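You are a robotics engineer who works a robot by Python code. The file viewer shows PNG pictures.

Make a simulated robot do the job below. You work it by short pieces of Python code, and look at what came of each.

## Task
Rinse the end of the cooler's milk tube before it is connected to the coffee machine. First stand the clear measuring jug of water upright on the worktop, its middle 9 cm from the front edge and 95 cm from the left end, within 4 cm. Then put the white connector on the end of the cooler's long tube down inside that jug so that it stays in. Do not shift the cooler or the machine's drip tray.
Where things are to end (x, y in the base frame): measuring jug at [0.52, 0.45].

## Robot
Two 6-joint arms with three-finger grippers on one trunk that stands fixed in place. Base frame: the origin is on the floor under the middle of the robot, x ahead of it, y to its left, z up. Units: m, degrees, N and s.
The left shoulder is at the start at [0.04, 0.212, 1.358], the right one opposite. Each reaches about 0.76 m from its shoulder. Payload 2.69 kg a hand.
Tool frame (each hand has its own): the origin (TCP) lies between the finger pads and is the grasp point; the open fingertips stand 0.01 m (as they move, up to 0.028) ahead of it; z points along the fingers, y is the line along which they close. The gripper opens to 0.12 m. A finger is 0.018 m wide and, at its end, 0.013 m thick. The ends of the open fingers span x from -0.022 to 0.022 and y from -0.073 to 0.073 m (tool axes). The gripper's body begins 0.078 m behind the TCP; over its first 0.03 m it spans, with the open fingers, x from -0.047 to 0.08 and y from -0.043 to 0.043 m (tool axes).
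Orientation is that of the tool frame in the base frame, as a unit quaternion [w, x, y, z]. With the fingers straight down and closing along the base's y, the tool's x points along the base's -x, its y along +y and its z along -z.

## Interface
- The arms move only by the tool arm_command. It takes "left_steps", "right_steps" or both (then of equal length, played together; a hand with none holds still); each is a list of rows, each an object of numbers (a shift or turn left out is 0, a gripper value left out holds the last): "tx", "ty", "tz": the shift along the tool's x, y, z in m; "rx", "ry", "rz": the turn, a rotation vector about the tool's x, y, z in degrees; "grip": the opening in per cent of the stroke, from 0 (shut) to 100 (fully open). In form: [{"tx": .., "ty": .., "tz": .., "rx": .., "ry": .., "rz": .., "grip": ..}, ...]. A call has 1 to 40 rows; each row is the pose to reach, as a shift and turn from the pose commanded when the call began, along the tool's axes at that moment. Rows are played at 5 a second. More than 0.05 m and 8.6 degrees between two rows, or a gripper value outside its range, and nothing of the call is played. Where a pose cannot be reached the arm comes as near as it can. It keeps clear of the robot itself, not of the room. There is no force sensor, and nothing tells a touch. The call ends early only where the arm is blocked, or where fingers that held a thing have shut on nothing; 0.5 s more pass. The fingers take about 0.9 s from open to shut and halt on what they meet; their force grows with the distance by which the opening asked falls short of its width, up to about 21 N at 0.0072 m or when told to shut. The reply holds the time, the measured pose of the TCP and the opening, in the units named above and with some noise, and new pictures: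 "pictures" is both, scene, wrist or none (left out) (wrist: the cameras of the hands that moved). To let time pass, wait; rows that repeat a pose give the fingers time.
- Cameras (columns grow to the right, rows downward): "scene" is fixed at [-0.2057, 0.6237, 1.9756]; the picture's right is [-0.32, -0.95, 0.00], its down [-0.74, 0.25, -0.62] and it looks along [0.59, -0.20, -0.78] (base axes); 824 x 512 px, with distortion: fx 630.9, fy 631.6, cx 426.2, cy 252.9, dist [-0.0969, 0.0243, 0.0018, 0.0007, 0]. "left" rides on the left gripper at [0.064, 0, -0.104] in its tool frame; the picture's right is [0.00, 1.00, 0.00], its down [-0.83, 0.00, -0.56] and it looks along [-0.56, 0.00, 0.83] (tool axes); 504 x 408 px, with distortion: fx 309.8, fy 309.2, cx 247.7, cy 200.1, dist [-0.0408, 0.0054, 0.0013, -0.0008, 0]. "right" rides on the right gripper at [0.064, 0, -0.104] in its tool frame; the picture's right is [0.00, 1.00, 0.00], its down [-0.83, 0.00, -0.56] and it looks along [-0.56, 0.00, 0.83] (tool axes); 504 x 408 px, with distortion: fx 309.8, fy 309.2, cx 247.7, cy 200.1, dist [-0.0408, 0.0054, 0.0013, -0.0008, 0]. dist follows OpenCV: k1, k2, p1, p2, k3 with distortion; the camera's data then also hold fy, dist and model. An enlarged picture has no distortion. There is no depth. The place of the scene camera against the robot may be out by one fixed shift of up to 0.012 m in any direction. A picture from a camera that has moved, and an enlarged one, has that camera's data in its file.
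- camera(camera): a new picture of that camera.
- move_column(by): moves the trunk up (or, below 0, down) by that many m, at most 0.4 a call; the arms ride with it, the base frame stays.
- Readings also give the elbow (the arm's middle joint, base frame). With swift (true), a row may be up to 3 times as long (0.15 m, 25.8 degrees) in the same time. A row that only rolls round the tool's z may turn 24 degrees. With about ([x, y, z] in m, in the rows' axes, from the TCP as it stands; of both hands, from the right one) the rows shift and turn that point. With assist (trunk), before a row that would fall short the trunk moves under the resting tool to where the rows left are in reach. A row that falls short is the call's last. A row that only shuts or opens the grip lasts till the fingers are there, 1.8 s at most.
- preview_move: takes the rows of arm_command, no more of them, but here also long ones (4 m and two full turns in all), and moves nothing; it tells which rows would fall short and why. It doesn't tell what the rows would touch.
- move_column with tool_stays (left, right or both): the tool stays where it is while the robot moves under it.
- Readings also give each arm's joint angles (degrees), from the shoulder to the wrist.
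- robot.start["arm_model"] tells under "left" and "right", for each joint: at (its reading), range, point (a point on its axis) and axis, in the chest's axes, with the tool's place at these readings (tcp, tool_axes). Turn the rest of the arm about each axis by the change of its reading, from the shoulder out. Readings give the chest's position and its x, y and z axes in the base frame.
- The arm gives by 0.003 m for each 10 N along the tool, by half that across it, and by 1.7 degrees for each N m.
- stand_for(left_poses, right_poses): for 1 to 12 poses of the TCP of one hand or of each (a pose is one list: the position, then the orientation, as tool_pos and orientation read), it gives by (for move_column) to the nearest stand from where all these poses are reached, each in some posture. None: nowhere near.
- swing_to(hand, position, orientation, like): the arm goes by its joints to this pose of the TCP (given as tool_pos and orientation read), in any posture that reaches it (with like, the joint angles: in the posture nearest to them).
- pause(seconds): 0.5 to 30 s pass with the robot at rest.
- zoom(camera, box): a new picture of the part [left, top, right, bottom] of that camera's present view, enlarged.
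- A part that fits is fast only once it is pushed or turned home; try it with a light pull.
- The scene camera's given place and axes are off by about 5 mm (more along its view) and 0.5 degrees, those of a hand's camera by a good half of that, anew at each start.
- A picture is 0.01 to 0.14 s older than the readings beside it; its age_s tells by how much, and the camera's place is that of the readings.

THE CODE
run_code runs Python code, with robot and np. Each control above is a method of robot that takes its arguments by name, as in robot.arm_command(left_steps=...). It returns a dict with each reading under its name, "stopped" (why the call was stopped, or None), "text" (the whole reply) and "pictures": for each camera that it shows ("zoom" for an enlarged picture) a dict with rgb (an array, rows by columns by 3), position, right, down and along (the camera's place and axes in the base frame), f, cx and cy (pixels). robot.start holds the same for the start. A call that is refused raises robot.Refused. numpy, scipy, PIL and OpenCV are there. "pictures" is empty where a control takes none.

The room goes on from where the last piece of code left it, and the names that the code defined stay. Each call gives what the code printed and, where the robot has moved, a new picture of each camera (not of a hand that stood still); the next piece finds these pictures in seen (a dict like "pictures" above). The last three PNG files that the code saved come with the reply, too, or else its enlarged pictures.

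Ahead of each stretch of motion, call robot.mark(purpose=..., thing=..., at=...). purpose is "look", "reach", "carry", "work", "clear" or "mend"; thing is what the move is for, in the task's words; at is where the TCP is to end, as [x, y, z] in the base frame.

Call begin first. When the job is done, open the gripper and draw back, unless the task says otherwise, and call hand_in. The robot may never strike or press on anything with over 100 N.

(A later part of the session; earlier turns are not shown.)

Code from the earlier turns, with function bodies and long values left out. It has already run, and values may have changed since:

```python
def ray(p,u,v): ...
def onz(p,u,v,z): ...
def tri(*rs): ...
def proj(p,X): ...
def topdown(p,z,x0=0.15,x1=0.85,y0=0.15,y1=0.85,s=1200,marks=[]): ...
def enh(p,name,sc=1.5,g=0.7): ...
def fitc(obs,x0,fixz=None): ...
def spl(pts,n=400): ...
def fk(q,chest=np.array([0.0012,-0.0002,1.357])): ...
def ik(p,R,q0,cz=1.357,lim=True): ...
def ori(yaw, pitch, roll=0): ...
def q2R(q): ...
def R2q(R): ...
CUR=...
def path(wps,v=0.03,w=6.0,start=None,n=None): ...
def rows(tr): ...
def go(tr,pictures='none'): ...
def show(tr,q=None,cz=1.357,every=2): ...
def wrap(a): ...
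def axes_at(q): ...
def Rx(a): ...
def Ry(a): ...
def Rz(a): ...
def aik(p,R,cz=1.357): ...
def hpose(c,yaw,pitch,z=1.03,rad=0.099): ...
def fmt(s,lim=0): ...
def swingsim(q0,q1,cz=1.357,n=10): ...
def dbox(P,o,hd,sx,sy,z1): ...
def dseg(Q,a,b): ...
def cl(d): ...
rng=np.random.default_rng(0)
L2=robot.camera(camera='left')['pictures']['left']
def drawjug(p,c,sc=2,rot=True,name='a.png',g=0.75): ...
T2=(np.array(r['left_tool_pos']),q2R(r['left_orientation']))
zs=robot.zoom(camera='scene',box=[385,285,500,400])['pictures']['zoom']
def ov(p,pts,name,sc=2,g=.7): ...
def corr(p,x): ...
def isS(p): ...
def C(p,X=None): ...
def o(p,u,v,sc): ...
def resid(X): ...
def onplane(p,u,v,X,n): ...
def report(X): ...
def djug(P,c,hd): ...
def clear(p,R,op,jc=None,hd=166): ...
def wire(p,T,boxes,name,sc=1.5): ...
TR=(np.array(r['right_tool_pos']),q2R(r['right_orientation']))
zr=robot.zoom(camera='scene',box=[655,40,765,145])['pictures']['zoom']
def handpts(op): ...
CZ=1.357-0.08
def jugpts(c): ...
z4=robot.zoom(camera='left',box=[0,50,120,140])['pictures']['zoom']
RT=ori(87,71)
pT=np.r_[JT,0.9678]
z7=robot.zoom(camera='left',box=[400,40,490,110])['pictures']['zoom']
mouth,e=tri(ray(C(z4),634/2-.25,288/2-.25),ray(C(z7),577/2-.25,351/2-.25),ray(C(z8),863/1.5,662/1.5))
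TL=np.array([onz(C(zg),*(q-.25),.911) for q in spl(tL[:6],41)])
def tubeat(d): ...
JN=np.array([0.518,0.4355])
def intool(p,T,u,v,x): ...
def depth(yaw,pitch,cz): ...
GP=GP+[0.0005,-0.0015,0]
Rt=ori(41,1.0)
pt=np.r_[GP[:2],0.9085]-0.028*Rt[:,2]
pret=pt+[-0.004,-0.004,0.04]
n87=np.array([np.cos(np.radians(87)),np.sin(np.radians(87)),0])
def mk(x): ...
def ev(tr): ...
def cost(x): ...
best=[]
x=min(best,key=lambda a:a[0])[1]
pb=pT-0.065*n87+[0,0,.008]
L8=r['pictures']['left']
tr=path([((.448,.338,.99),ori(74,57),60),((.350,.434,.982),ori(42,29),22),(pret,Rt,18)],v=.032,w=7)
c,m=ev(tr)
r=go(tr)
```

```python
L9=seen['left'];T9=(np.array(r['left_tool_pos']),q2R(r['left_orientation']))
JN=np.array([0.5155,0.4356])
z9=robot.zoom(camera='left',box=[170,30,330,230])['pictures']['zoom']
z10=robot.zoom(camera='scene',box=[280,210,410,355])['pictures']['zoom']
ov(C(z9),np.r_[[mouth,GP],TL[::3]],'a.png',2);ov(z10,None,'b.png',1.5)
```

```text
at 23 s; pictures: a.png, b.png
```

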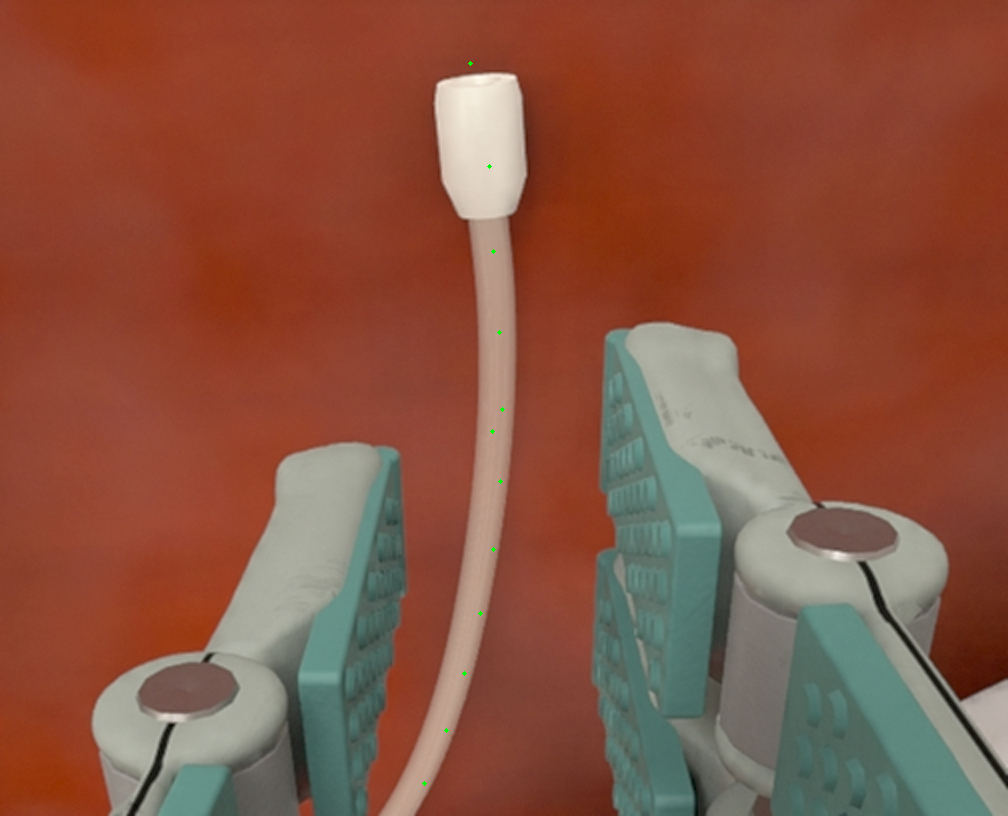

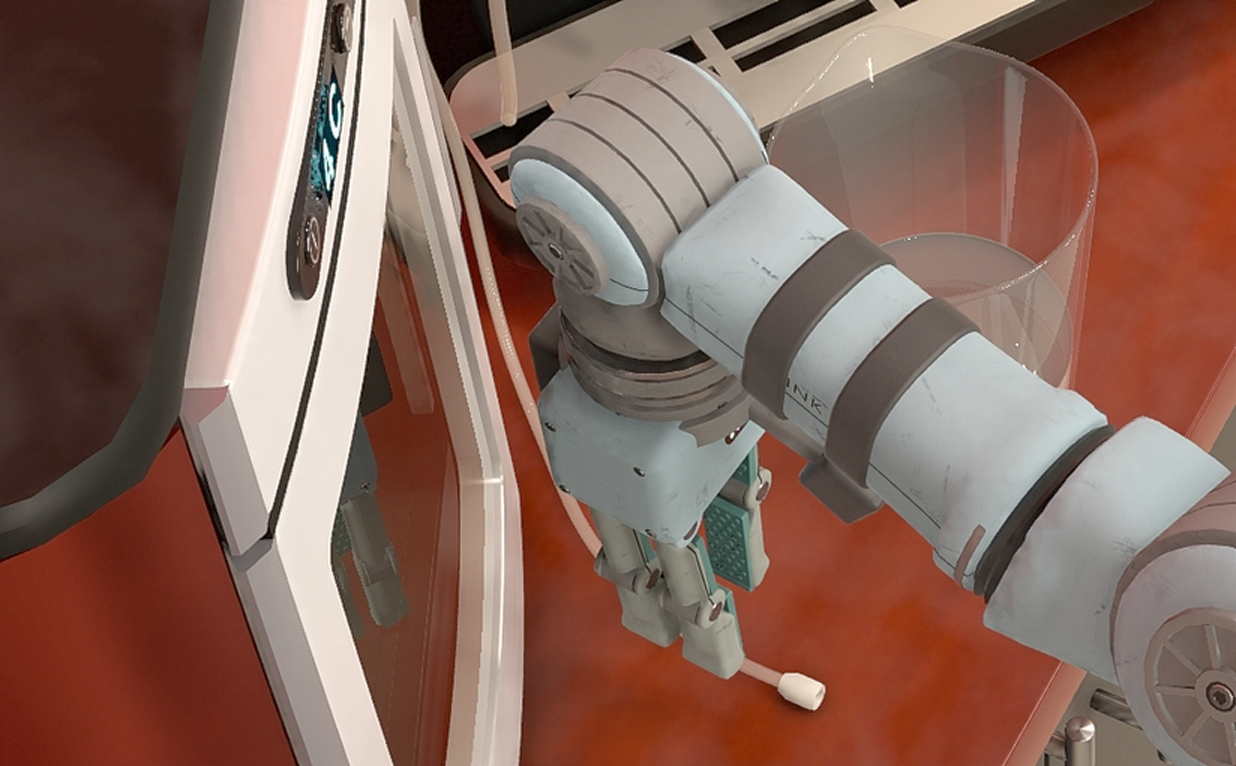

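```python
print(intool(z9,T9,400/2,448/2,.009),intool(z9,T9,408/2,592/2,-.009),intool(z9,T9,605/2,331/2,.022),intool(z9,T9,599/2,490/2,.004),intool(z9,T9,597/2,552/2,-.004))
print('open tips',intool(L2,T2,250/2.5-.3,393/2.5-.3,.009),intool(L2,T2,1020/2.5-.3,310/2.5-.3,.022))
r9=ray(C(z9),477/2,80/2)
print(tri(r9,ray(C(z4),634/2-.25,288/2-.25)),tri(r9,ray(C(z7),577/2-.25,351/2-.25)),tri(r9,ray(C(L8),801/2-.25,146/2-.25)))
pts=np.array([onz(C(z9),u/2,v/2,.9115) for u,v in [(488,216),(496,300),(498,380),(493,460),(483,545),(468,630),(445,715),(415,790)]])
print(pts,(pts-pt)@Rt)
```

```text
[ 0.009  -0.0074  0.0264] [-0.009  -0.0075  0.0265] [0.022  0.0144 0.025 ] [0.004  0.0145 0.0258] [-0.004   0.0145  0.0264]
open tips [ 0.009  -0.0605  0.0112] [0.022  0.0597 0.0092]
(array([0.403 , 0.5194, 0.9111]), [9.739633592654565e-05, 9.739633592650543e-05]) (array([0.4013, 0.5185, 0.9157]), [0.0013077997273489952, 0.001307799727349036]) (array([0.4019, 0.519 , 0.9145]), [0.0007139186579389742, 0.0007139186579390704])
[[0.4141 0.5306 0.9115]
 [0.4217 0.5383 0.9115]
 [0.4299 0.5456 0.9115]
 [0.4394 0.5527 0.9115]
 [0.4508 0.5603 0.9115]
 [0.4638 0.5681 0.9115]
 [0.4788 0.5755 0.9115]
 [0.4944 0.5814 0.9115]] [[ 0.0293  0.0001  0.0245]
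 [ 0.0186  0.0009  0.0247]
 [ 0.0076  0.001   0.0249]
 [-0.0043  0.0001  0.0251]
 [-0.0179 -0.0016  0.0253]
 [-0.0327 -0.0042  0.0256]
 [-0.0489 -0.0085  0.0259]
 [-0.0646 -0.0142  0.0261]]
at 23 s; pictures: none, as the robot has not moved
```

```python
Rt=ori(39,1.2)
pt2=pt-0.002*Rt[:,1]-0.003*Rt[:,0];pt2[2]=0.9355
print(pt2,fmt(aik(pt2,Rt,CZ)),fmt(aik(pt2-[0,0,.006],Rt,CZ)),cl(clear(pt2,Rt,.022,JN,178)))
tr=path([(pt2,Rt,18)],v=.011)
pv=robot.preview_move(left_steps=rows(tr+[(pt2-[0,0,.005],Rt,18)]))['text'];print(pv)
assert 'every row' in pv
robot.mark(purpose='reach',thing="white connector on the cooler's long tube",at=[float(v) for v in pt2])
r=go(tr)
T10=(np.array(r['left_tool_pos']),q2R(r['left_orientation']))
z11=robot.zoom(camera='left',box=[170,30,330,230])['pictures']['zoom']
z12=robot.zoom(camera='scene',box=[320,290,400,355])['pictures']['zoom']
ov(C(z11),pts,'a.png',2);ov(z12,None,'b.png',1.5)
```

```text
[0.4396 0.5498 0.9355] dn- [59, 40, 24, 19, -88, 3] m21 dn- [60, 40, 20, 18, -86, 2] m18 cool 0.026 jug 0.037 hnd 0.046 top -0.001 tray 0.138 mach 0.157
every row is in reach
stopped None pos [0.4379, 0.5507, 0.9382] err [-0.0017  0.0009  0.0027] rot err [-0.2725  0.2518  0.1529] open 0.0224 q [61.6, 39.7, 0.0, 20.1, 17.7, -86.8, 2.2] chest [-0.0019, -0.0008, 1.2776]
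at 24 s; pictures: scene, left, a.png, b.png
```

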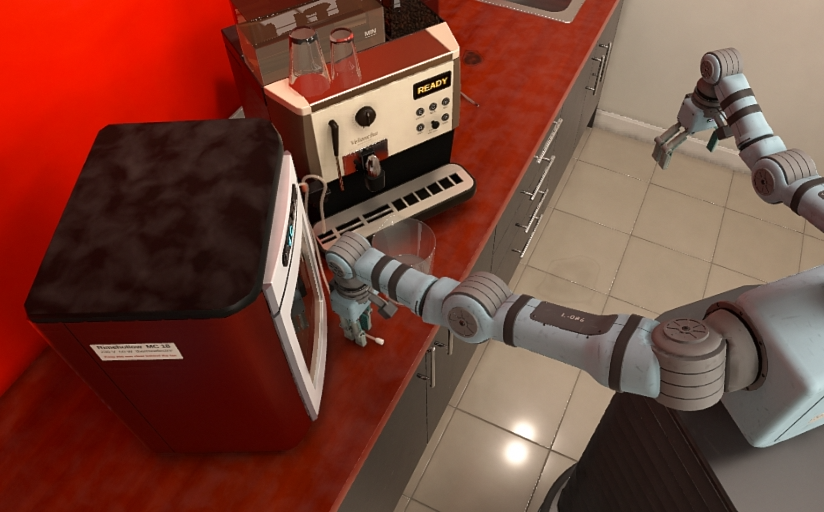

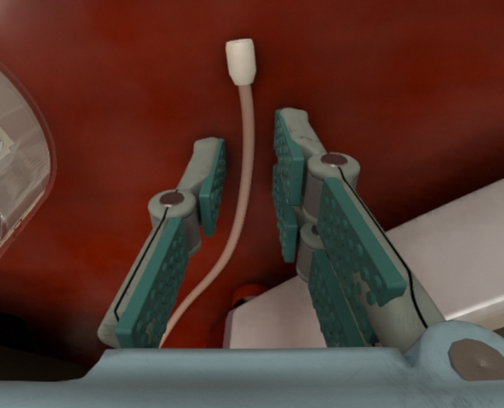

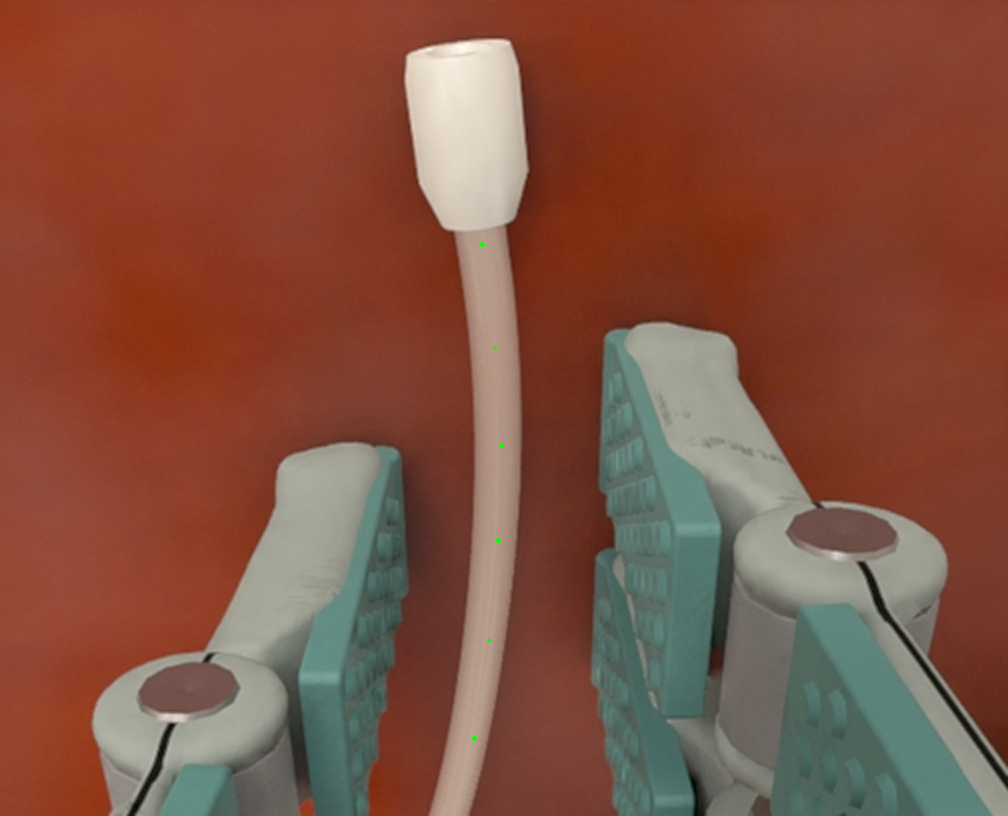

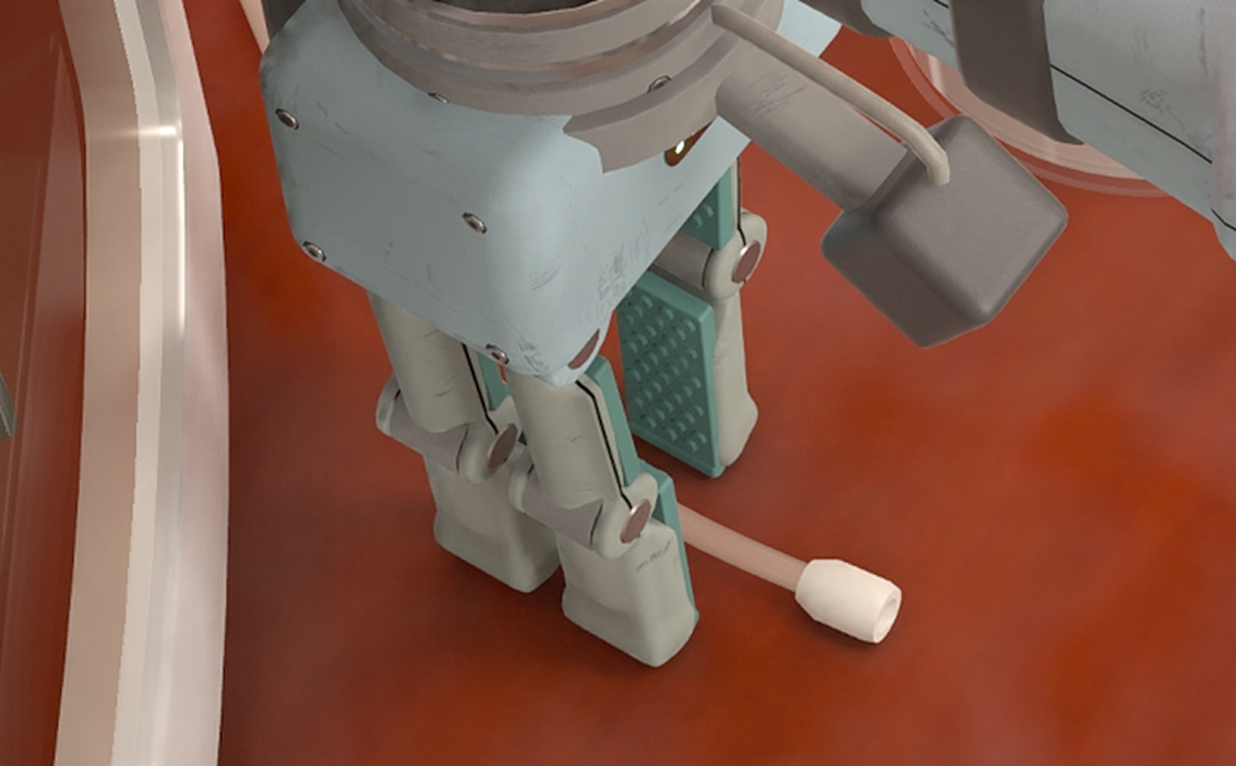

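```python
r=go([(CUR['p'],CUR['R'],0)])
T11=(np.array(r['left_tool_pos']),q2R(r['left_orientation']))
z13=robot.zoom(camera='left',box=[170,30,330,230])['pictures']['zoom']
z14=robot.zoom(camera='scene',box=[320,290,400,355])['pictures']['zoom']
ov(z13,None,'a.png',2);ov(z14,None,'b.png',1.5)
```

```text
stopped None pos [0.4377, 0.5509, 0.9367] err [-0.0019  0.0011  0.0012] rot err [-0.2343  0.1438  0.1525] open 0.0039 q [60.2, 39.8, 0.0, 22.2, 18.5, -87.6, 2.7] chest [-0.0, 0.0008, 1.277]
at 25 s; pictures: scene, left, a.png, b.png
```

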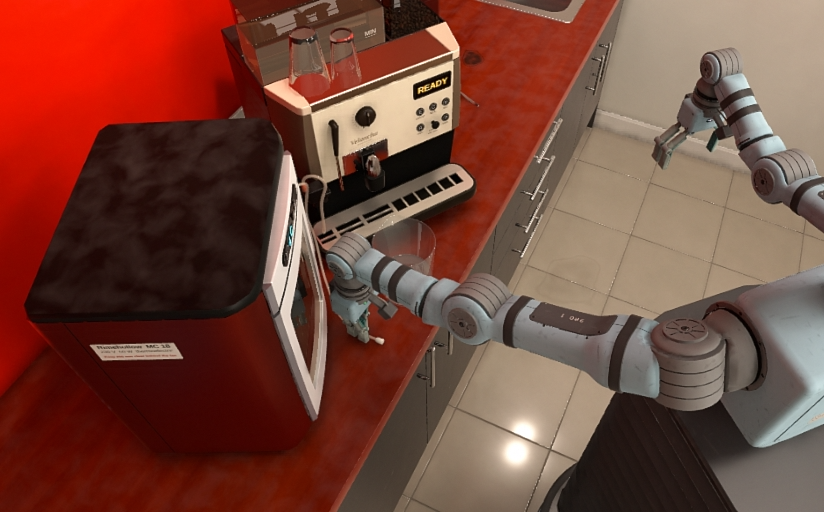

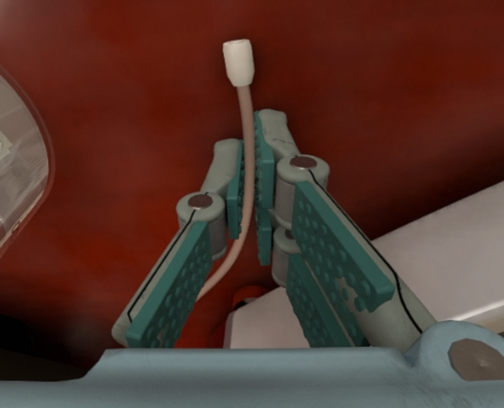

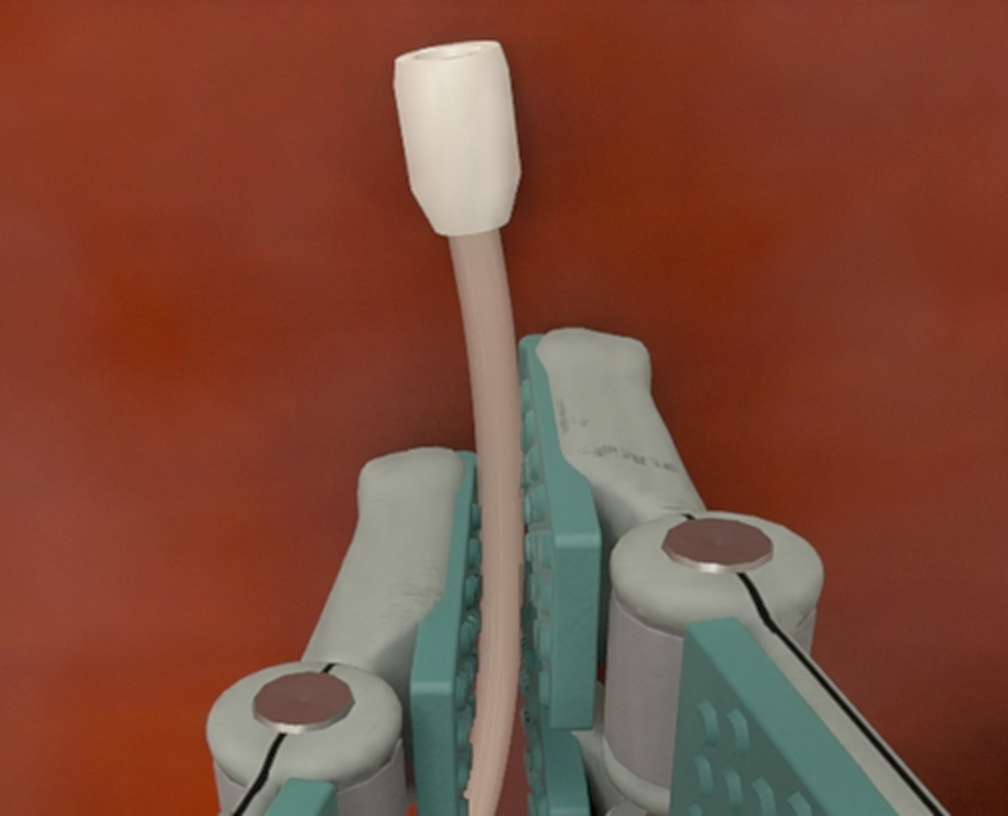

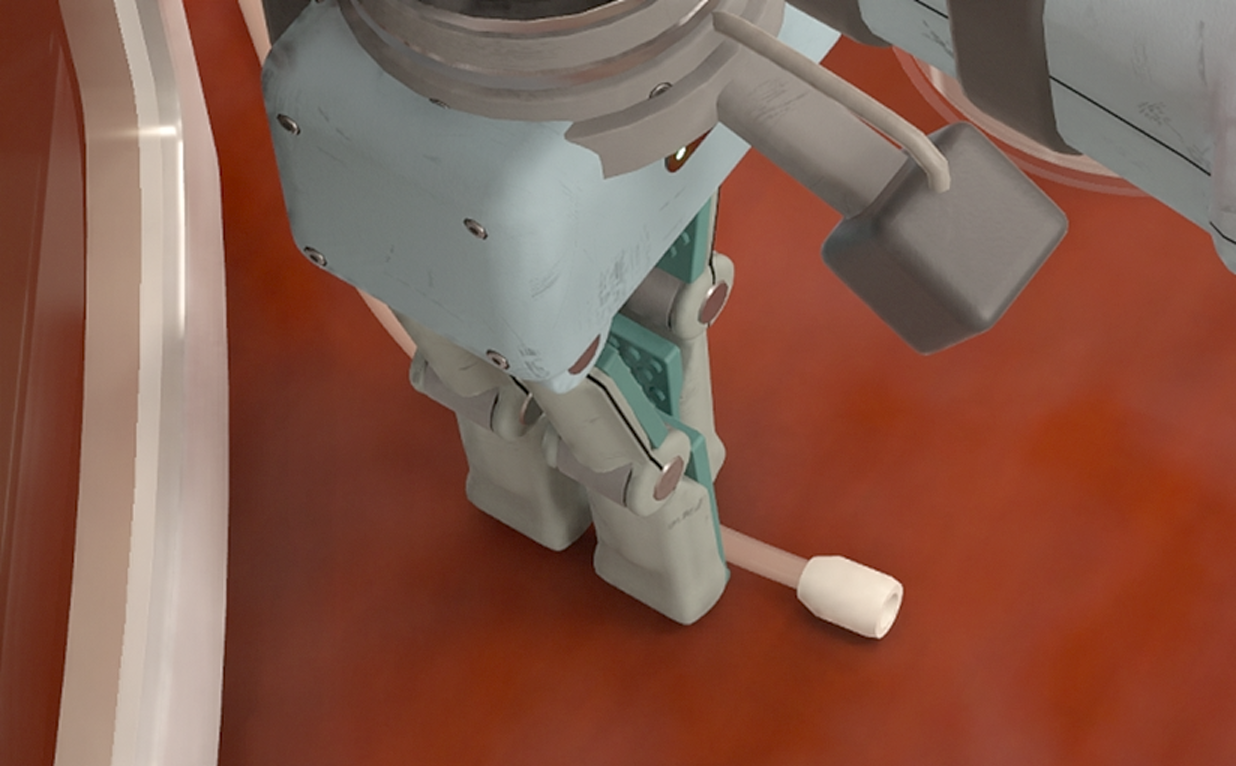

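```python
ZT=0.91
def inspose(yaw,pitch,z,off):
    R=ori(yaw,pitch);u=np.array([np.cos(np.radians(yaw)),np.sin(np.radians(yaw))])
    return np.r_[JN+off*u,z]-0.024*R[:,2]-0.002*R[:,1],R
for cz in (1.327,1.347):
  for a_ in ((55,12,.968,.012),(55,8,.962,.010),(55,20,1.03,.012),(55,32,1.10,.005),(55,40,1.12,0)):
    p,R=inspose(*a_);print(cz,a_,fmt(aik(p,R,cz),-9)[:42],cl(clear(p,R,.02,JN,178)))
pin,Rin=inspose(55,11,.966,.012)
robot.mark(purpose='carry',thing="white connector on the cooler's long tube",at=[float(v) for v in pin])
r=robot.move_column(by=0.06);print(r['text'])
CUR['p']=CUR['p']+[0,0,.06];CZ=1.337
z15=robot.zoom(camera='left',box=[170,30,330,230])['pictures']['zoom']
z16=robot.zoom(camera='scene',box=[280,170,420,355])['pictures']['zoom']
ov(z15,None,'a.png',2);ov(z16,None,'b.png',1.5)
```

```text
1.327 (55, 12, 0.968, 0.012) dn- [51, 24, 49, 8, -93, 38] m21 | dn+ [51 cool 0.125 jug 0.010 hnd 0.009 top 0.050 tray 0.088 mach 0.108
1.327 (55, 8, 0.962, 0.01) dn- [56, 24, 39, 9, -91, 36] m24 | dn+ [56 cool 0.123 jug 0.008 hnd 0.011 top 0.045 tray 0.089 mach 0.103
1.327 (55, 20, 1.03, 0.012) dn- [48, 24, 69, 4, -104, 40] m11 | up- [- cool 0.125 jug 0.017 hnd 0.023 top 0.109 tray 0.112 mach 0.119
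1.327 (55, 32, 1.1, 0.005) dn- [46, 22, 88, -7, -112, 38] m3 cool 0.132 jug 0.046 hnd 0.048 top 0.175 tray 0.168 mach 0.125
1.327 (55, 40, 1.12, 0) dn- [43, 19, 96, -15, -111, 36] m4 | dn+ [ cool 0.138 jug 0.058 hnd 0.062 top 0.193 tray 0.186 mach 0.129
1.347 (55, 12, 0.968, 0.012) dn- [51, 23, 46, 7, -89, 38] m25 | dn+ [51 cool 0.125 jug 0.010 hnd 0.009 top 0.050 tray 0.088 mach 0.108
1.347 (55, 8, 0.962, 0.01) dn- [56, 24, 34, 8, -86, 36] m28 | dn+ [56 cool 0.123 jug 0.008 hnd 0.011 top 0.045 tray 0.089 mach 0.103
1.347 (55, 20, 1.03, 0.012) dn- [46, 24, 68, 4, -101, 41] m14 cool 0.125 jug 0.017 hnd 0.023 top 0.109 tray 0.112 mach 0.119
1.347 (55, 32, 1.1, 0.005) dn- [44, 21, 88, -6, -109, 40] m6 cool 0.132 jug 0.046 hnd 0.048 top 0.175 tray 0.168 mach 0.125
1.347 (55, 40, 1.12, 0) dn- [40, 19, 96, -14, -108, 38] m6 | dn+ [ cool 0.138 jug 0.058 hnd 0.062 top 0.193 tray 0.186 mach 0.129
clock: 26.4
left_tool_pos: [0.4384, 0.5507, 0.9969]
left_orientation: [0.009, -0.334, 0.942, 0.001]
left_opening: 0.0039
left_joint angles: [60.0, 39.8, 0.0, 22.1, 18.8, -87.2, 2.7]
left_elbow: [0.2488, 0.4002, 1.2514]
right_tool_pos: [0.5534, -0.2114, 1.116]
right_orientation: [-0.001, 0.0, 1.0, 0.0]
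right_opening: 0.12
right_joint angles: [69.5, 0.0, 0.0, 45.4, 0.0, -115.0, 0.0]
right_elbow: [0.3234, -0.2087, 1.2611]
trunk travel left (down, up): [-0.464, 0.033]
chest position: [-0.0002, 0.0008, 1.3389]
chest axes: [[1.0, 0.0, -0.0002], [0.0, 1.0, -0.0001], [0.0002, 0.0001, 1.0]]
at 27 s; pictures: scene, right, left, a.png, b.png
```

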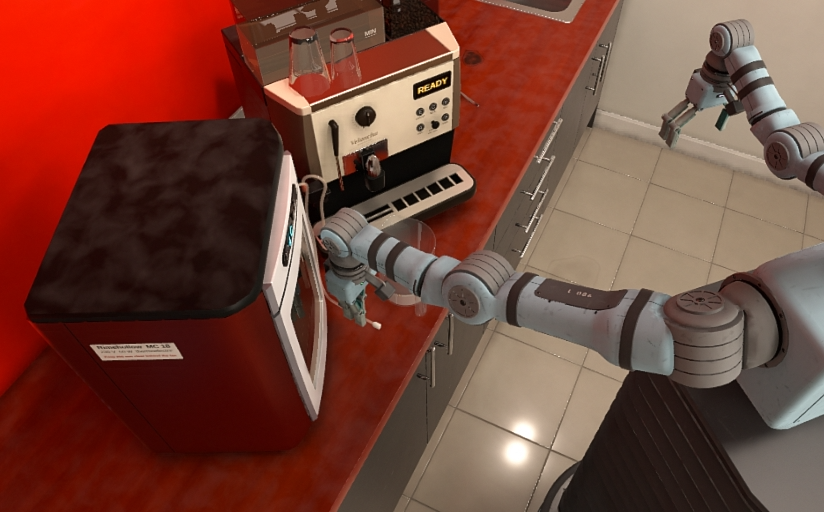

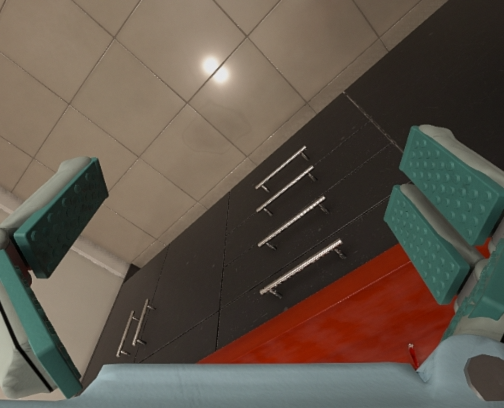

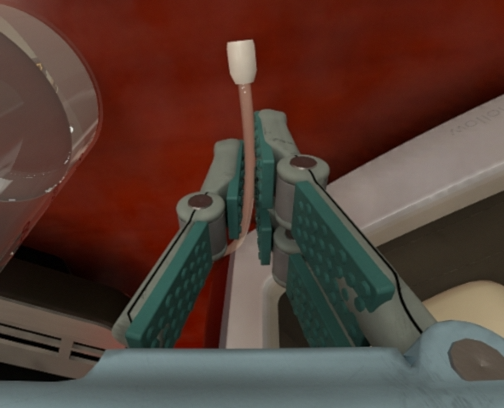

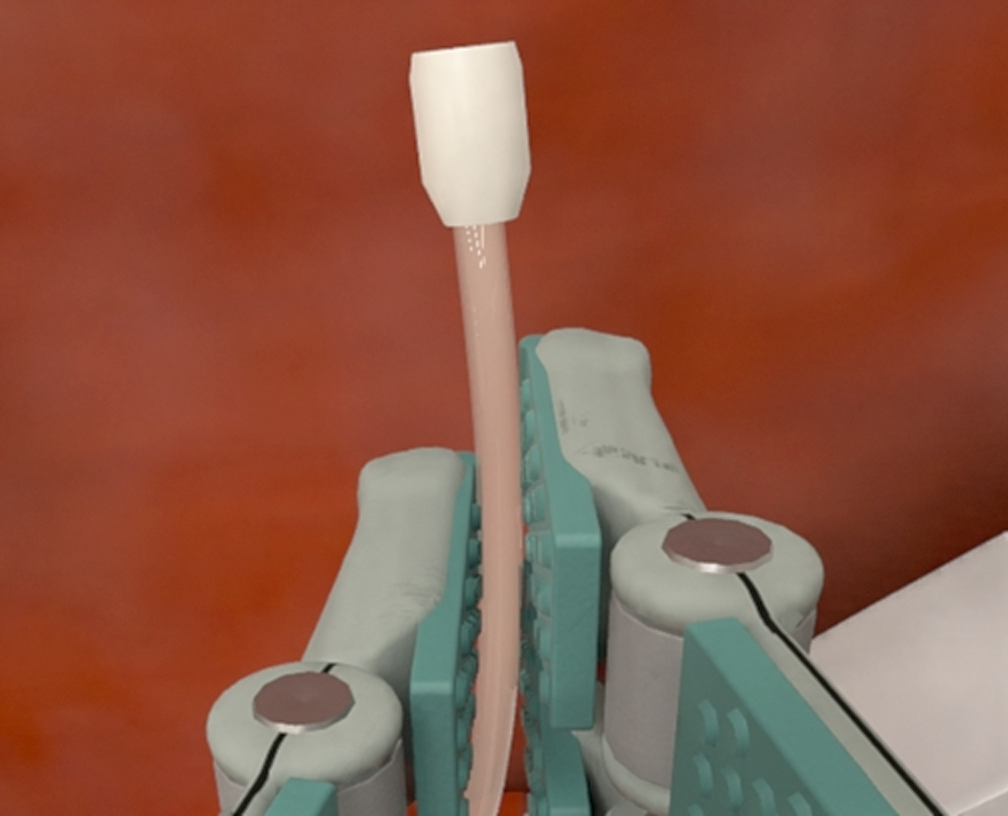

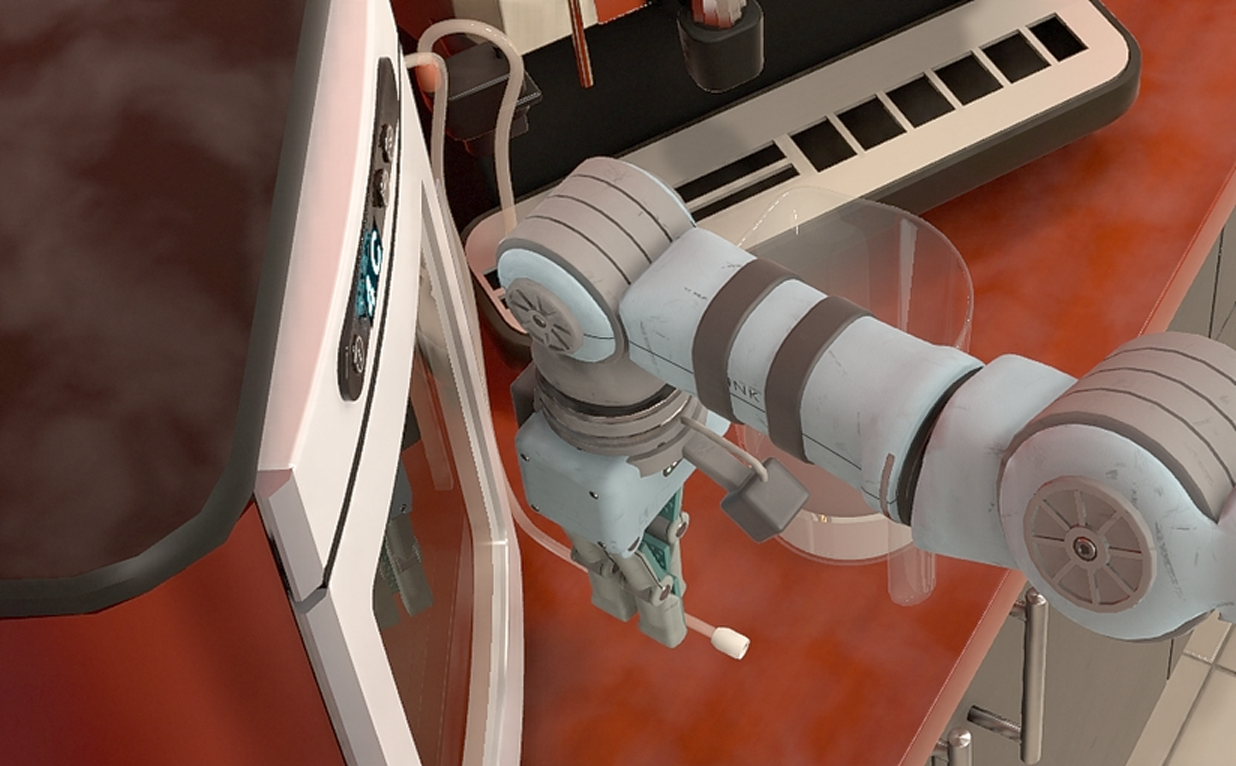

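```python
def gp(P,yaw,pitch,g=0):
    R=ori(yaw,pitch);return (np.array(P)-0.024*R[:,2]-0.002*R[:,1],R,g)
p3,R3=inspose(58,30,1.10,.010)
tr=path([gp((.445,.535,1.06),43,19),gp((.478,.49,1.115),50,33),(p3,R3,0)],v=.024,w=6)
for p,R,g in tr: print(p,fmt(aik(p,R,CZ),-20)[:42],cl(clear(p,R,.005,JN,178)))
pv=robot.preview_move(left_steps=rows(tr))['text'];print(pv)
c,m=ev(tr);assert 'every row' in pv and c.min()>.02
r=go(tr)
z17=robot.zoom(camera='scene',box=[280,150,450,330])['pictures']['zoom']
L12=robot.camera(camera='left')['pictures']['left']
ov(C(L12),jugpts(JN),'a.png',2);ov(z17,None,'b.png',1.5)
```

```text
[0.4396 0.5497 0.9993] dn- [56, 40, 30, 21, -91, 5] m24 | dn+ [56 cool 0.027 jug 0.043 hnd 0.058 top 0.061 tray 0.152 mach 0.158
[0.4396 0.5488 1.0105] dn- [50, 42, 41, 25, -95, 9] m20 | dn+ [50 cool 0.031 jug 0.045 hnd 0.063 top 0.071 tray 0.153 mach 0.161
[0.4397 0.5461 1.0283] dn- [45, 44, 54, 29, -98, 14] m16 | dn+ [4 cool 0.038 jug 0.048 hnd 0.070 top 0.088 tray 0.157 mach 0.165
[0.4399 0.5407 1.0496] dn- [40, 46, 66, 32, -101, 21] m14 | dn+ [ cool 0.049 jug 0.049 hnd 0.070 top 0.108 tray 0.164 mach 0.172
[0.4403 0.5338 1.0693] dn- [36, 48, 75, 33, -102, 27] m12 | dn+ [ cool 0.057 jug 0.048 hnd 0.070 top 0.126 tray 0.174 mach 0.178
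[0.441  0.5261 1.0871] dn- [34, 49, 83, 34, -103, 33] m11 | dn+ [ cool 0.063 jug 0.042 hnd 0.067 top 0.143 tray 0.184 mach 0.183
[0.4463 0.5145 1.1064] dn- [33, 48, 91, 30, -105, 38] m10 | dn+ [ cool 0.071 jug 0.038 hnd 0.065 top 0.162 tray 0.193 mach 0.179
[0.4559 0.4996 1.1239] dn- [34, 45, 96, 23, -108, 41] m7 | dn+ [3 cool 0.081 jug 0.042 hnd 0.065 top 0.179 tray 0.200 mach 0.171
[0.4672 0.484  1.1342] dn- [37, 39, 98, 15, -110, 40] m4 | dn+ [3 cool 0.092 jug 0.045 hnd 0.063 top 0.189 tray 0.203 mach 0.162
[0.4788 0.4693 1.1349] dn- [40, 34, 96, 8, -112, 40] m2 | dn+ [40 cool 0.102 jug 0.045 hnd 0.058 top 0.189 tray 0.198 mach 0.154
[0.4928 0.4545 1.1326] dn- [43, 28, 93, 1, -112, 39] m2 | dn+ [43 cool 0.113 jug 0.044 hnd 0.054 top 0.187 tray 0.190 mach 0.144
[0.5054 0.4426 1.1277] dn- [45, 24, 88, -4, -112, 40] m3 | dn+ [4 cool 0.122 jug 0.048 hnd 0.053 top 0.182 tray 0.179 mach 0.134
[0.5134 0.4353 1.1228] dn- [47, 22, 84, -6, -111, 41] m4 | dn+ [4 cool 0.129 jug 0.052 hnd 0.054 top 0.178 tray 0.172 mach 0.128
[0.5161 0.4328 1.1208] dn- [48, 21, 83, -7, -111, 41] m4 | dn+ [4 cool 0.131 jug 0.053 hnd 0.054 top 0.176 tray 0.169 mach 0.126
every row is in reach
stopped None pos [0.515, 0.4326, 1.1217] err [-0.0011 -0.0002  0.0009] rot err [ 0.0893 -0.0242 -0.0334] open 0.0039 q [47.6, 21.4, 0.0, 83.3, -6.7, -110.7, 40.9] chest [0.0009, -0.0001, 1.3374]
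at 30 s; pictures: scene, left, a.png, b.png
```

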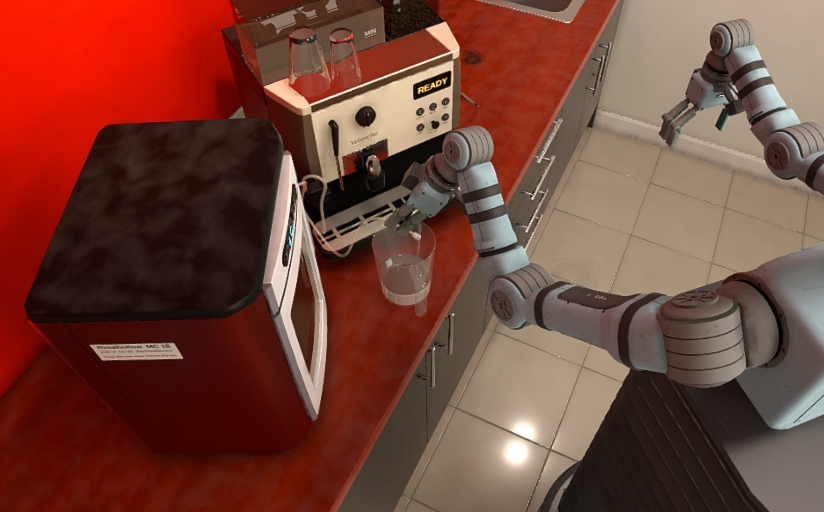

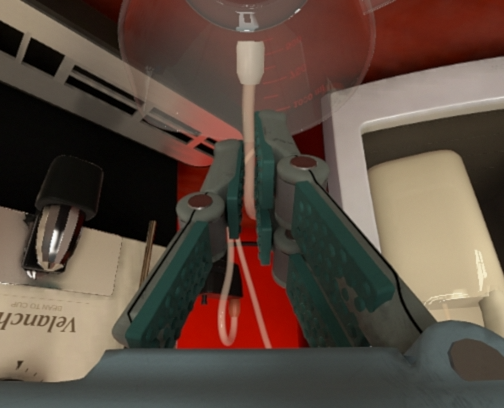

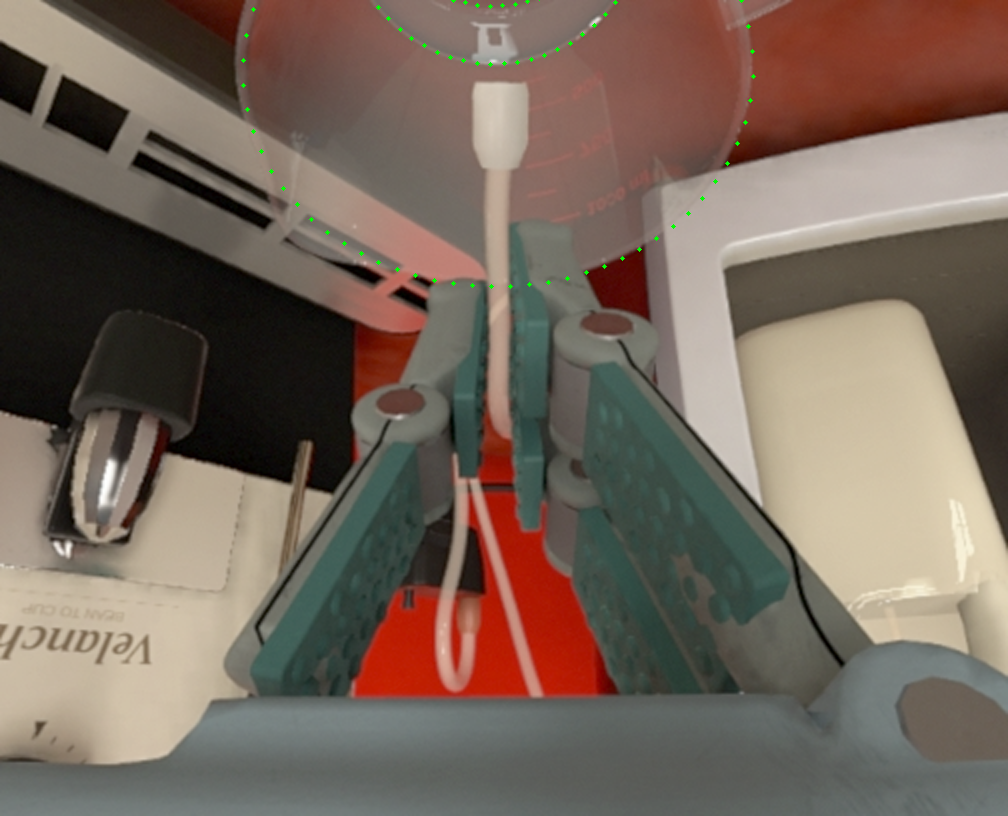

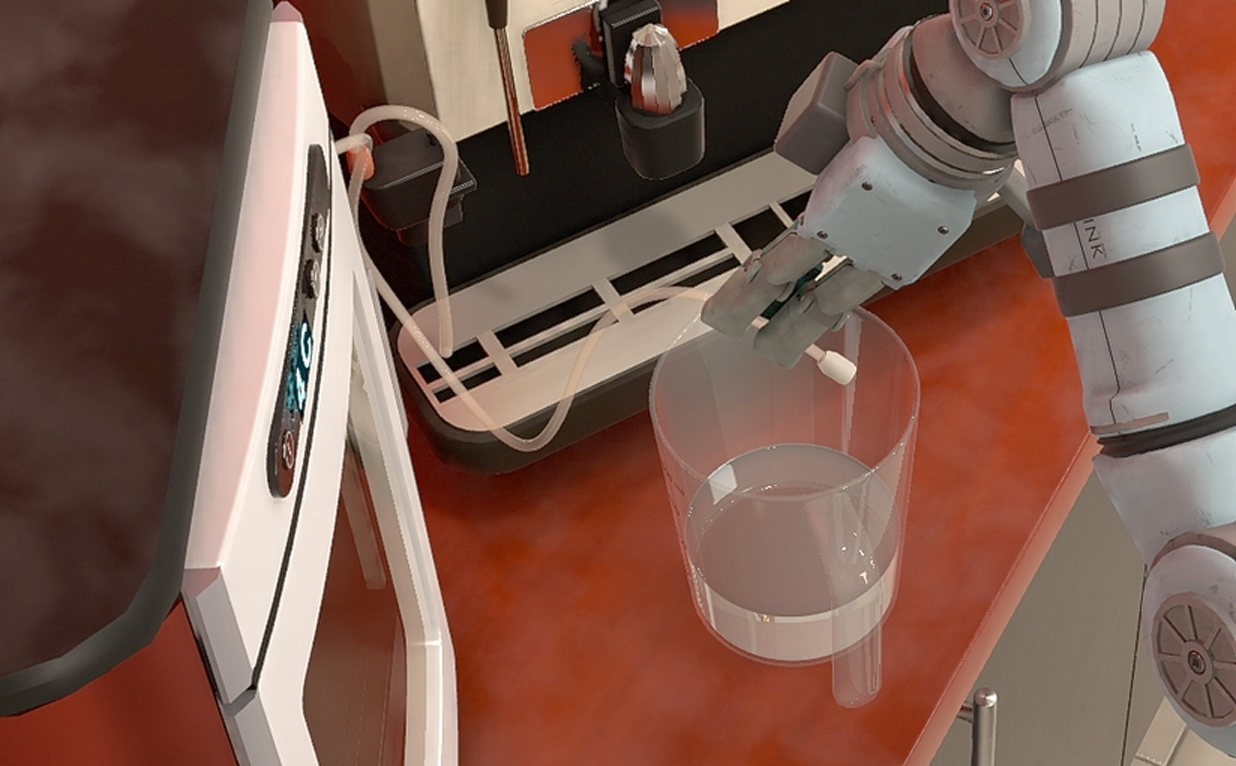

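```python
JN=JN+[0.0008,-0.0005]
wp=[(*inspose(58,23,1.03,.010),0),(*inspose(58,10,.965,.009),0)]
tr=path(wp,v=.016,w=5)
for p,R,g in tr: print(p,fmt(aik(p,R,CZ),-20)[:42],cl(clear(p,R,.005,JN,178)))
print(cl(clear(*tr[-1][:2],.025,JN,178)))
pv=robot.preview_move(left_steps=rows(tr))['text'];print(pv)
c,m=ev(tr);assert 'every row' in pv and c.min()>.007
r=go(tr)
z18=robot.zoom(camera='scene',box=[280,150,450,330])['pictures']['zoom']
z19=robot.zoom(camera='scene',box=[355,225,445,320])['pictures']['zoom']
ov(z18,None,'a.png',1.5);ov(z19,None,'b.png',1.5)
```

```text
[0.5162 0.4329 1.1182] dn- [48, 21, 83, -7, -110, 41] m4 | dn+ [4 cool 0.131 jug 0.051 hnd 0.052 top 0.173 tray 0.167 mach 0.126
[0.5165 0.433  1.1104] dn- [47, 21, 82, -6, -109, 42] m5 | dn+ [4 cool 0.131 jug 0.047 hnd 0.047 top 0.165 tray 0.161 mach 0.126
[0.5169 0.4332 1.0976] dn- [46, 22, 81, -5, -108, 42] m7 | dn+ [4 cool 0.131 jug 0.037 hnd 0.040 top 0.153 tray 0.150 mach 0.126
[0.5173 0.4336 1.0833] dn- [45, 22, 78, -4, -106, 43] m8 | dn+ [4 cool 0.131 jug 0.027 hnd 0.036 top 0.138 tray 0.139 mach 0.126
[0.5178 0.434  1.069 ] dn- [45, 22, 76, -2, -104, 44] m10 | dn+ [ cool 0.131 jug 0.023 hnd 0.033 top 0.124 tray 0.128 mach 0.125
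[0.5182 0.4345 1.0547] dn- [45, 22, 73, 0, -103, 44] m12 | dn+ [4 cool 0.131 jug 0.022 hnd 0.028 top 0.110 tray 0.118 mach 0.123
[0.5187 0.435  1.0404] dn- [45, 23, 69, 1, -101, 44] m14 | dn+ [4 cool 0.131 jug 0.021 hnd 0.025 top 0.096 tray 0.110 mach 0.120
[0.5192 0.4357 1.0261] dn- [46, 23, 64, 3, -99, 44] m16 | dn+ [46 cool 0.131 jug 0.019 hnd 0.019 top 0.083 tray 0.103 mach 0.117
[0.5197 0.4366 1.0118] dn- [48, 23, 58, 5, -96, 43] m18 | dn+ [48 cool 0.131 jug 0.014 hnd 0.017 top 0.069 tray 0.098 mach 0.113
[0.5202 0.4374 0.999 ] dn- [50, 23, 51, 6, -94, 42] m21 | dn+ [50 cool 0.131 jug 0.014 hnd 0.013 top 0.057 tray 0.095 mach 0.109
[0.5205 0.438  0.9912] dn- [52, 23, 45, 7, -91, 41] m23 | dn+ [52 cool 0.128 jug 0.011 hnd 0.011 top 0.050 tray 0.095 mach 0.106
[0.5206 0.4381 0.9886] dn- [53, 23, 43, 7, -91, 40] m24 | dn+ [53 cool 0.127 jug 0.009 hnd 0.011 top 0.047 tray 0.095 mach 0.106
cool 0.127 jug 0.009 hnd 0.008 top 0.048 tray 0.087 mach 0.106
every row is in reach
stopped None pos [0.5216, 0.439, 0.9896] err [0.001  0.0009 0.001 ] rot err [-0.0369  0.006   0.0185] open 0.0039 q [53.4, 23.3, 0.0, 42.7, 7.3, -90.5, 40.5] chest [0.0008, -0.0001, 1.3374]
at 33 s; pictures: scene, left, a.png, b.png
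```

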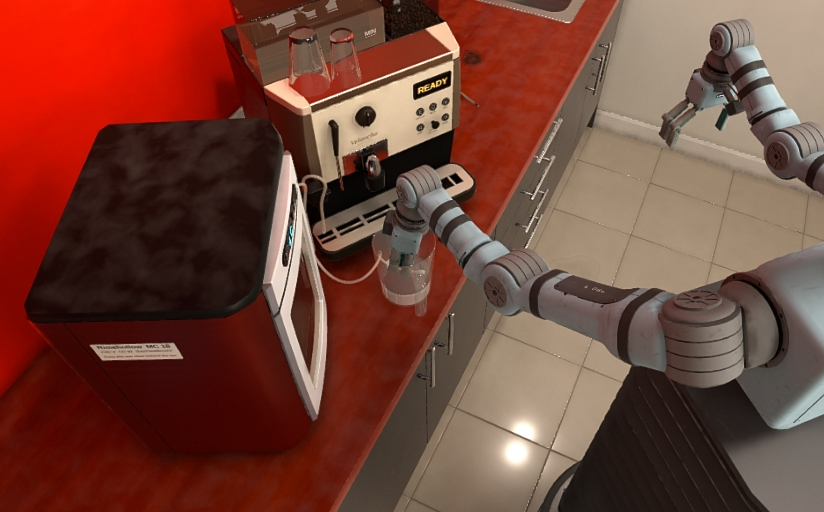

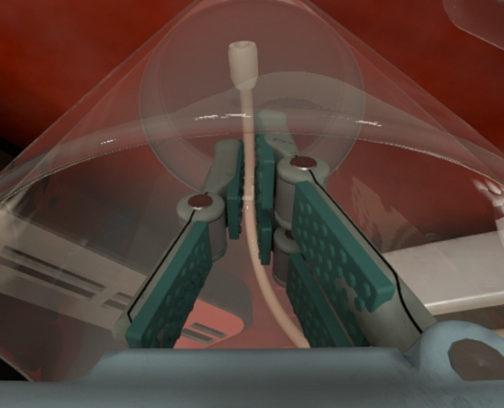

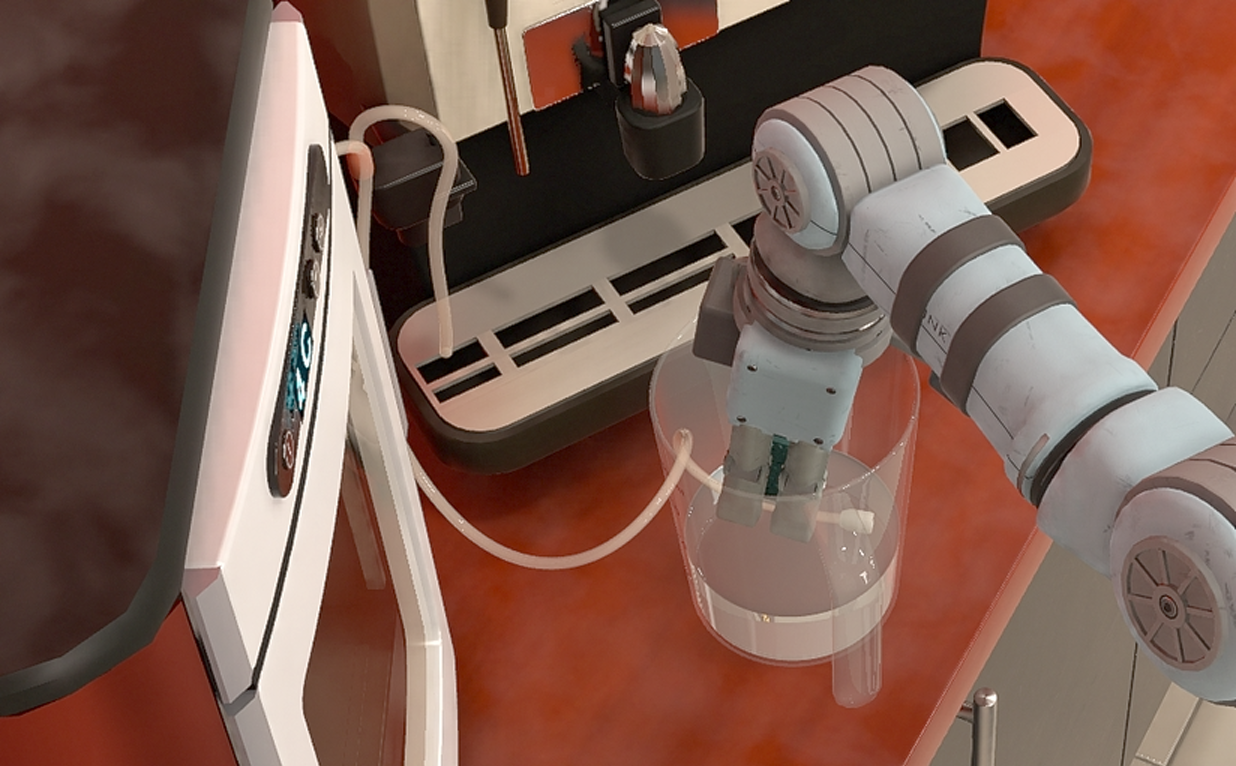

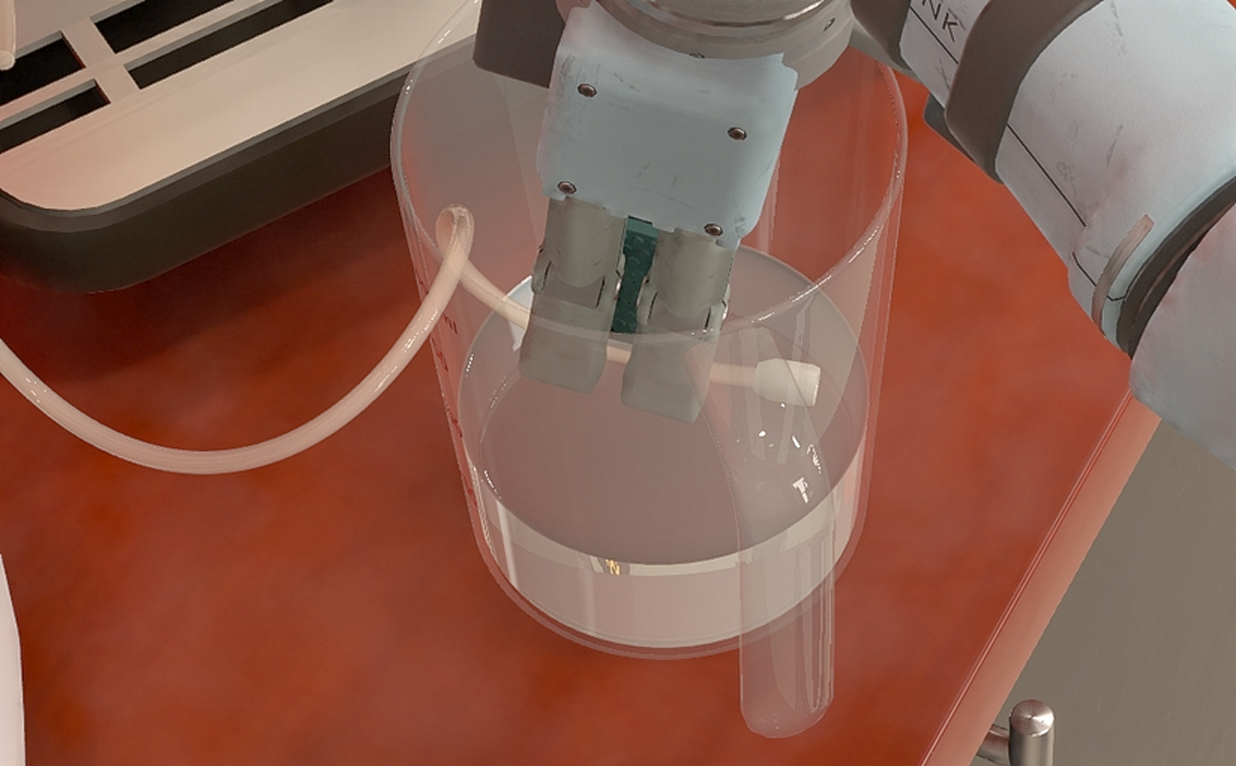

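```python
pend=np.array([0.45,0.385,1.14])
robot.mark(purpose='clear',thing="white connector on the cooler's long tube",at=[float(v) for v in pend])
r=go([(CUR['p'],CUR['R'],20)])
z20=robot.zoom(camera='scene',box=[355,225,445,320])['pictures']['zoom']
L13=robot.camera(camera='left')['pictures']['left']
ov(z20,None,'a.png',1.5);ov(L13,None,'b.png',2)
```

```text
stopped None pos [0.5218, 0.4391, 0.9893] err [0.0012 0.001  0.0007] rot err [-0.0369  0.006   0.0185] open 0.0239 q [53.4, 23.3, 0.0, 42.5, 7.2, -90.4, 40.5] chest [0.0009, -0.0001, 1.3374]
at 34 s; pictures: scene, left, a.png, b.png
```

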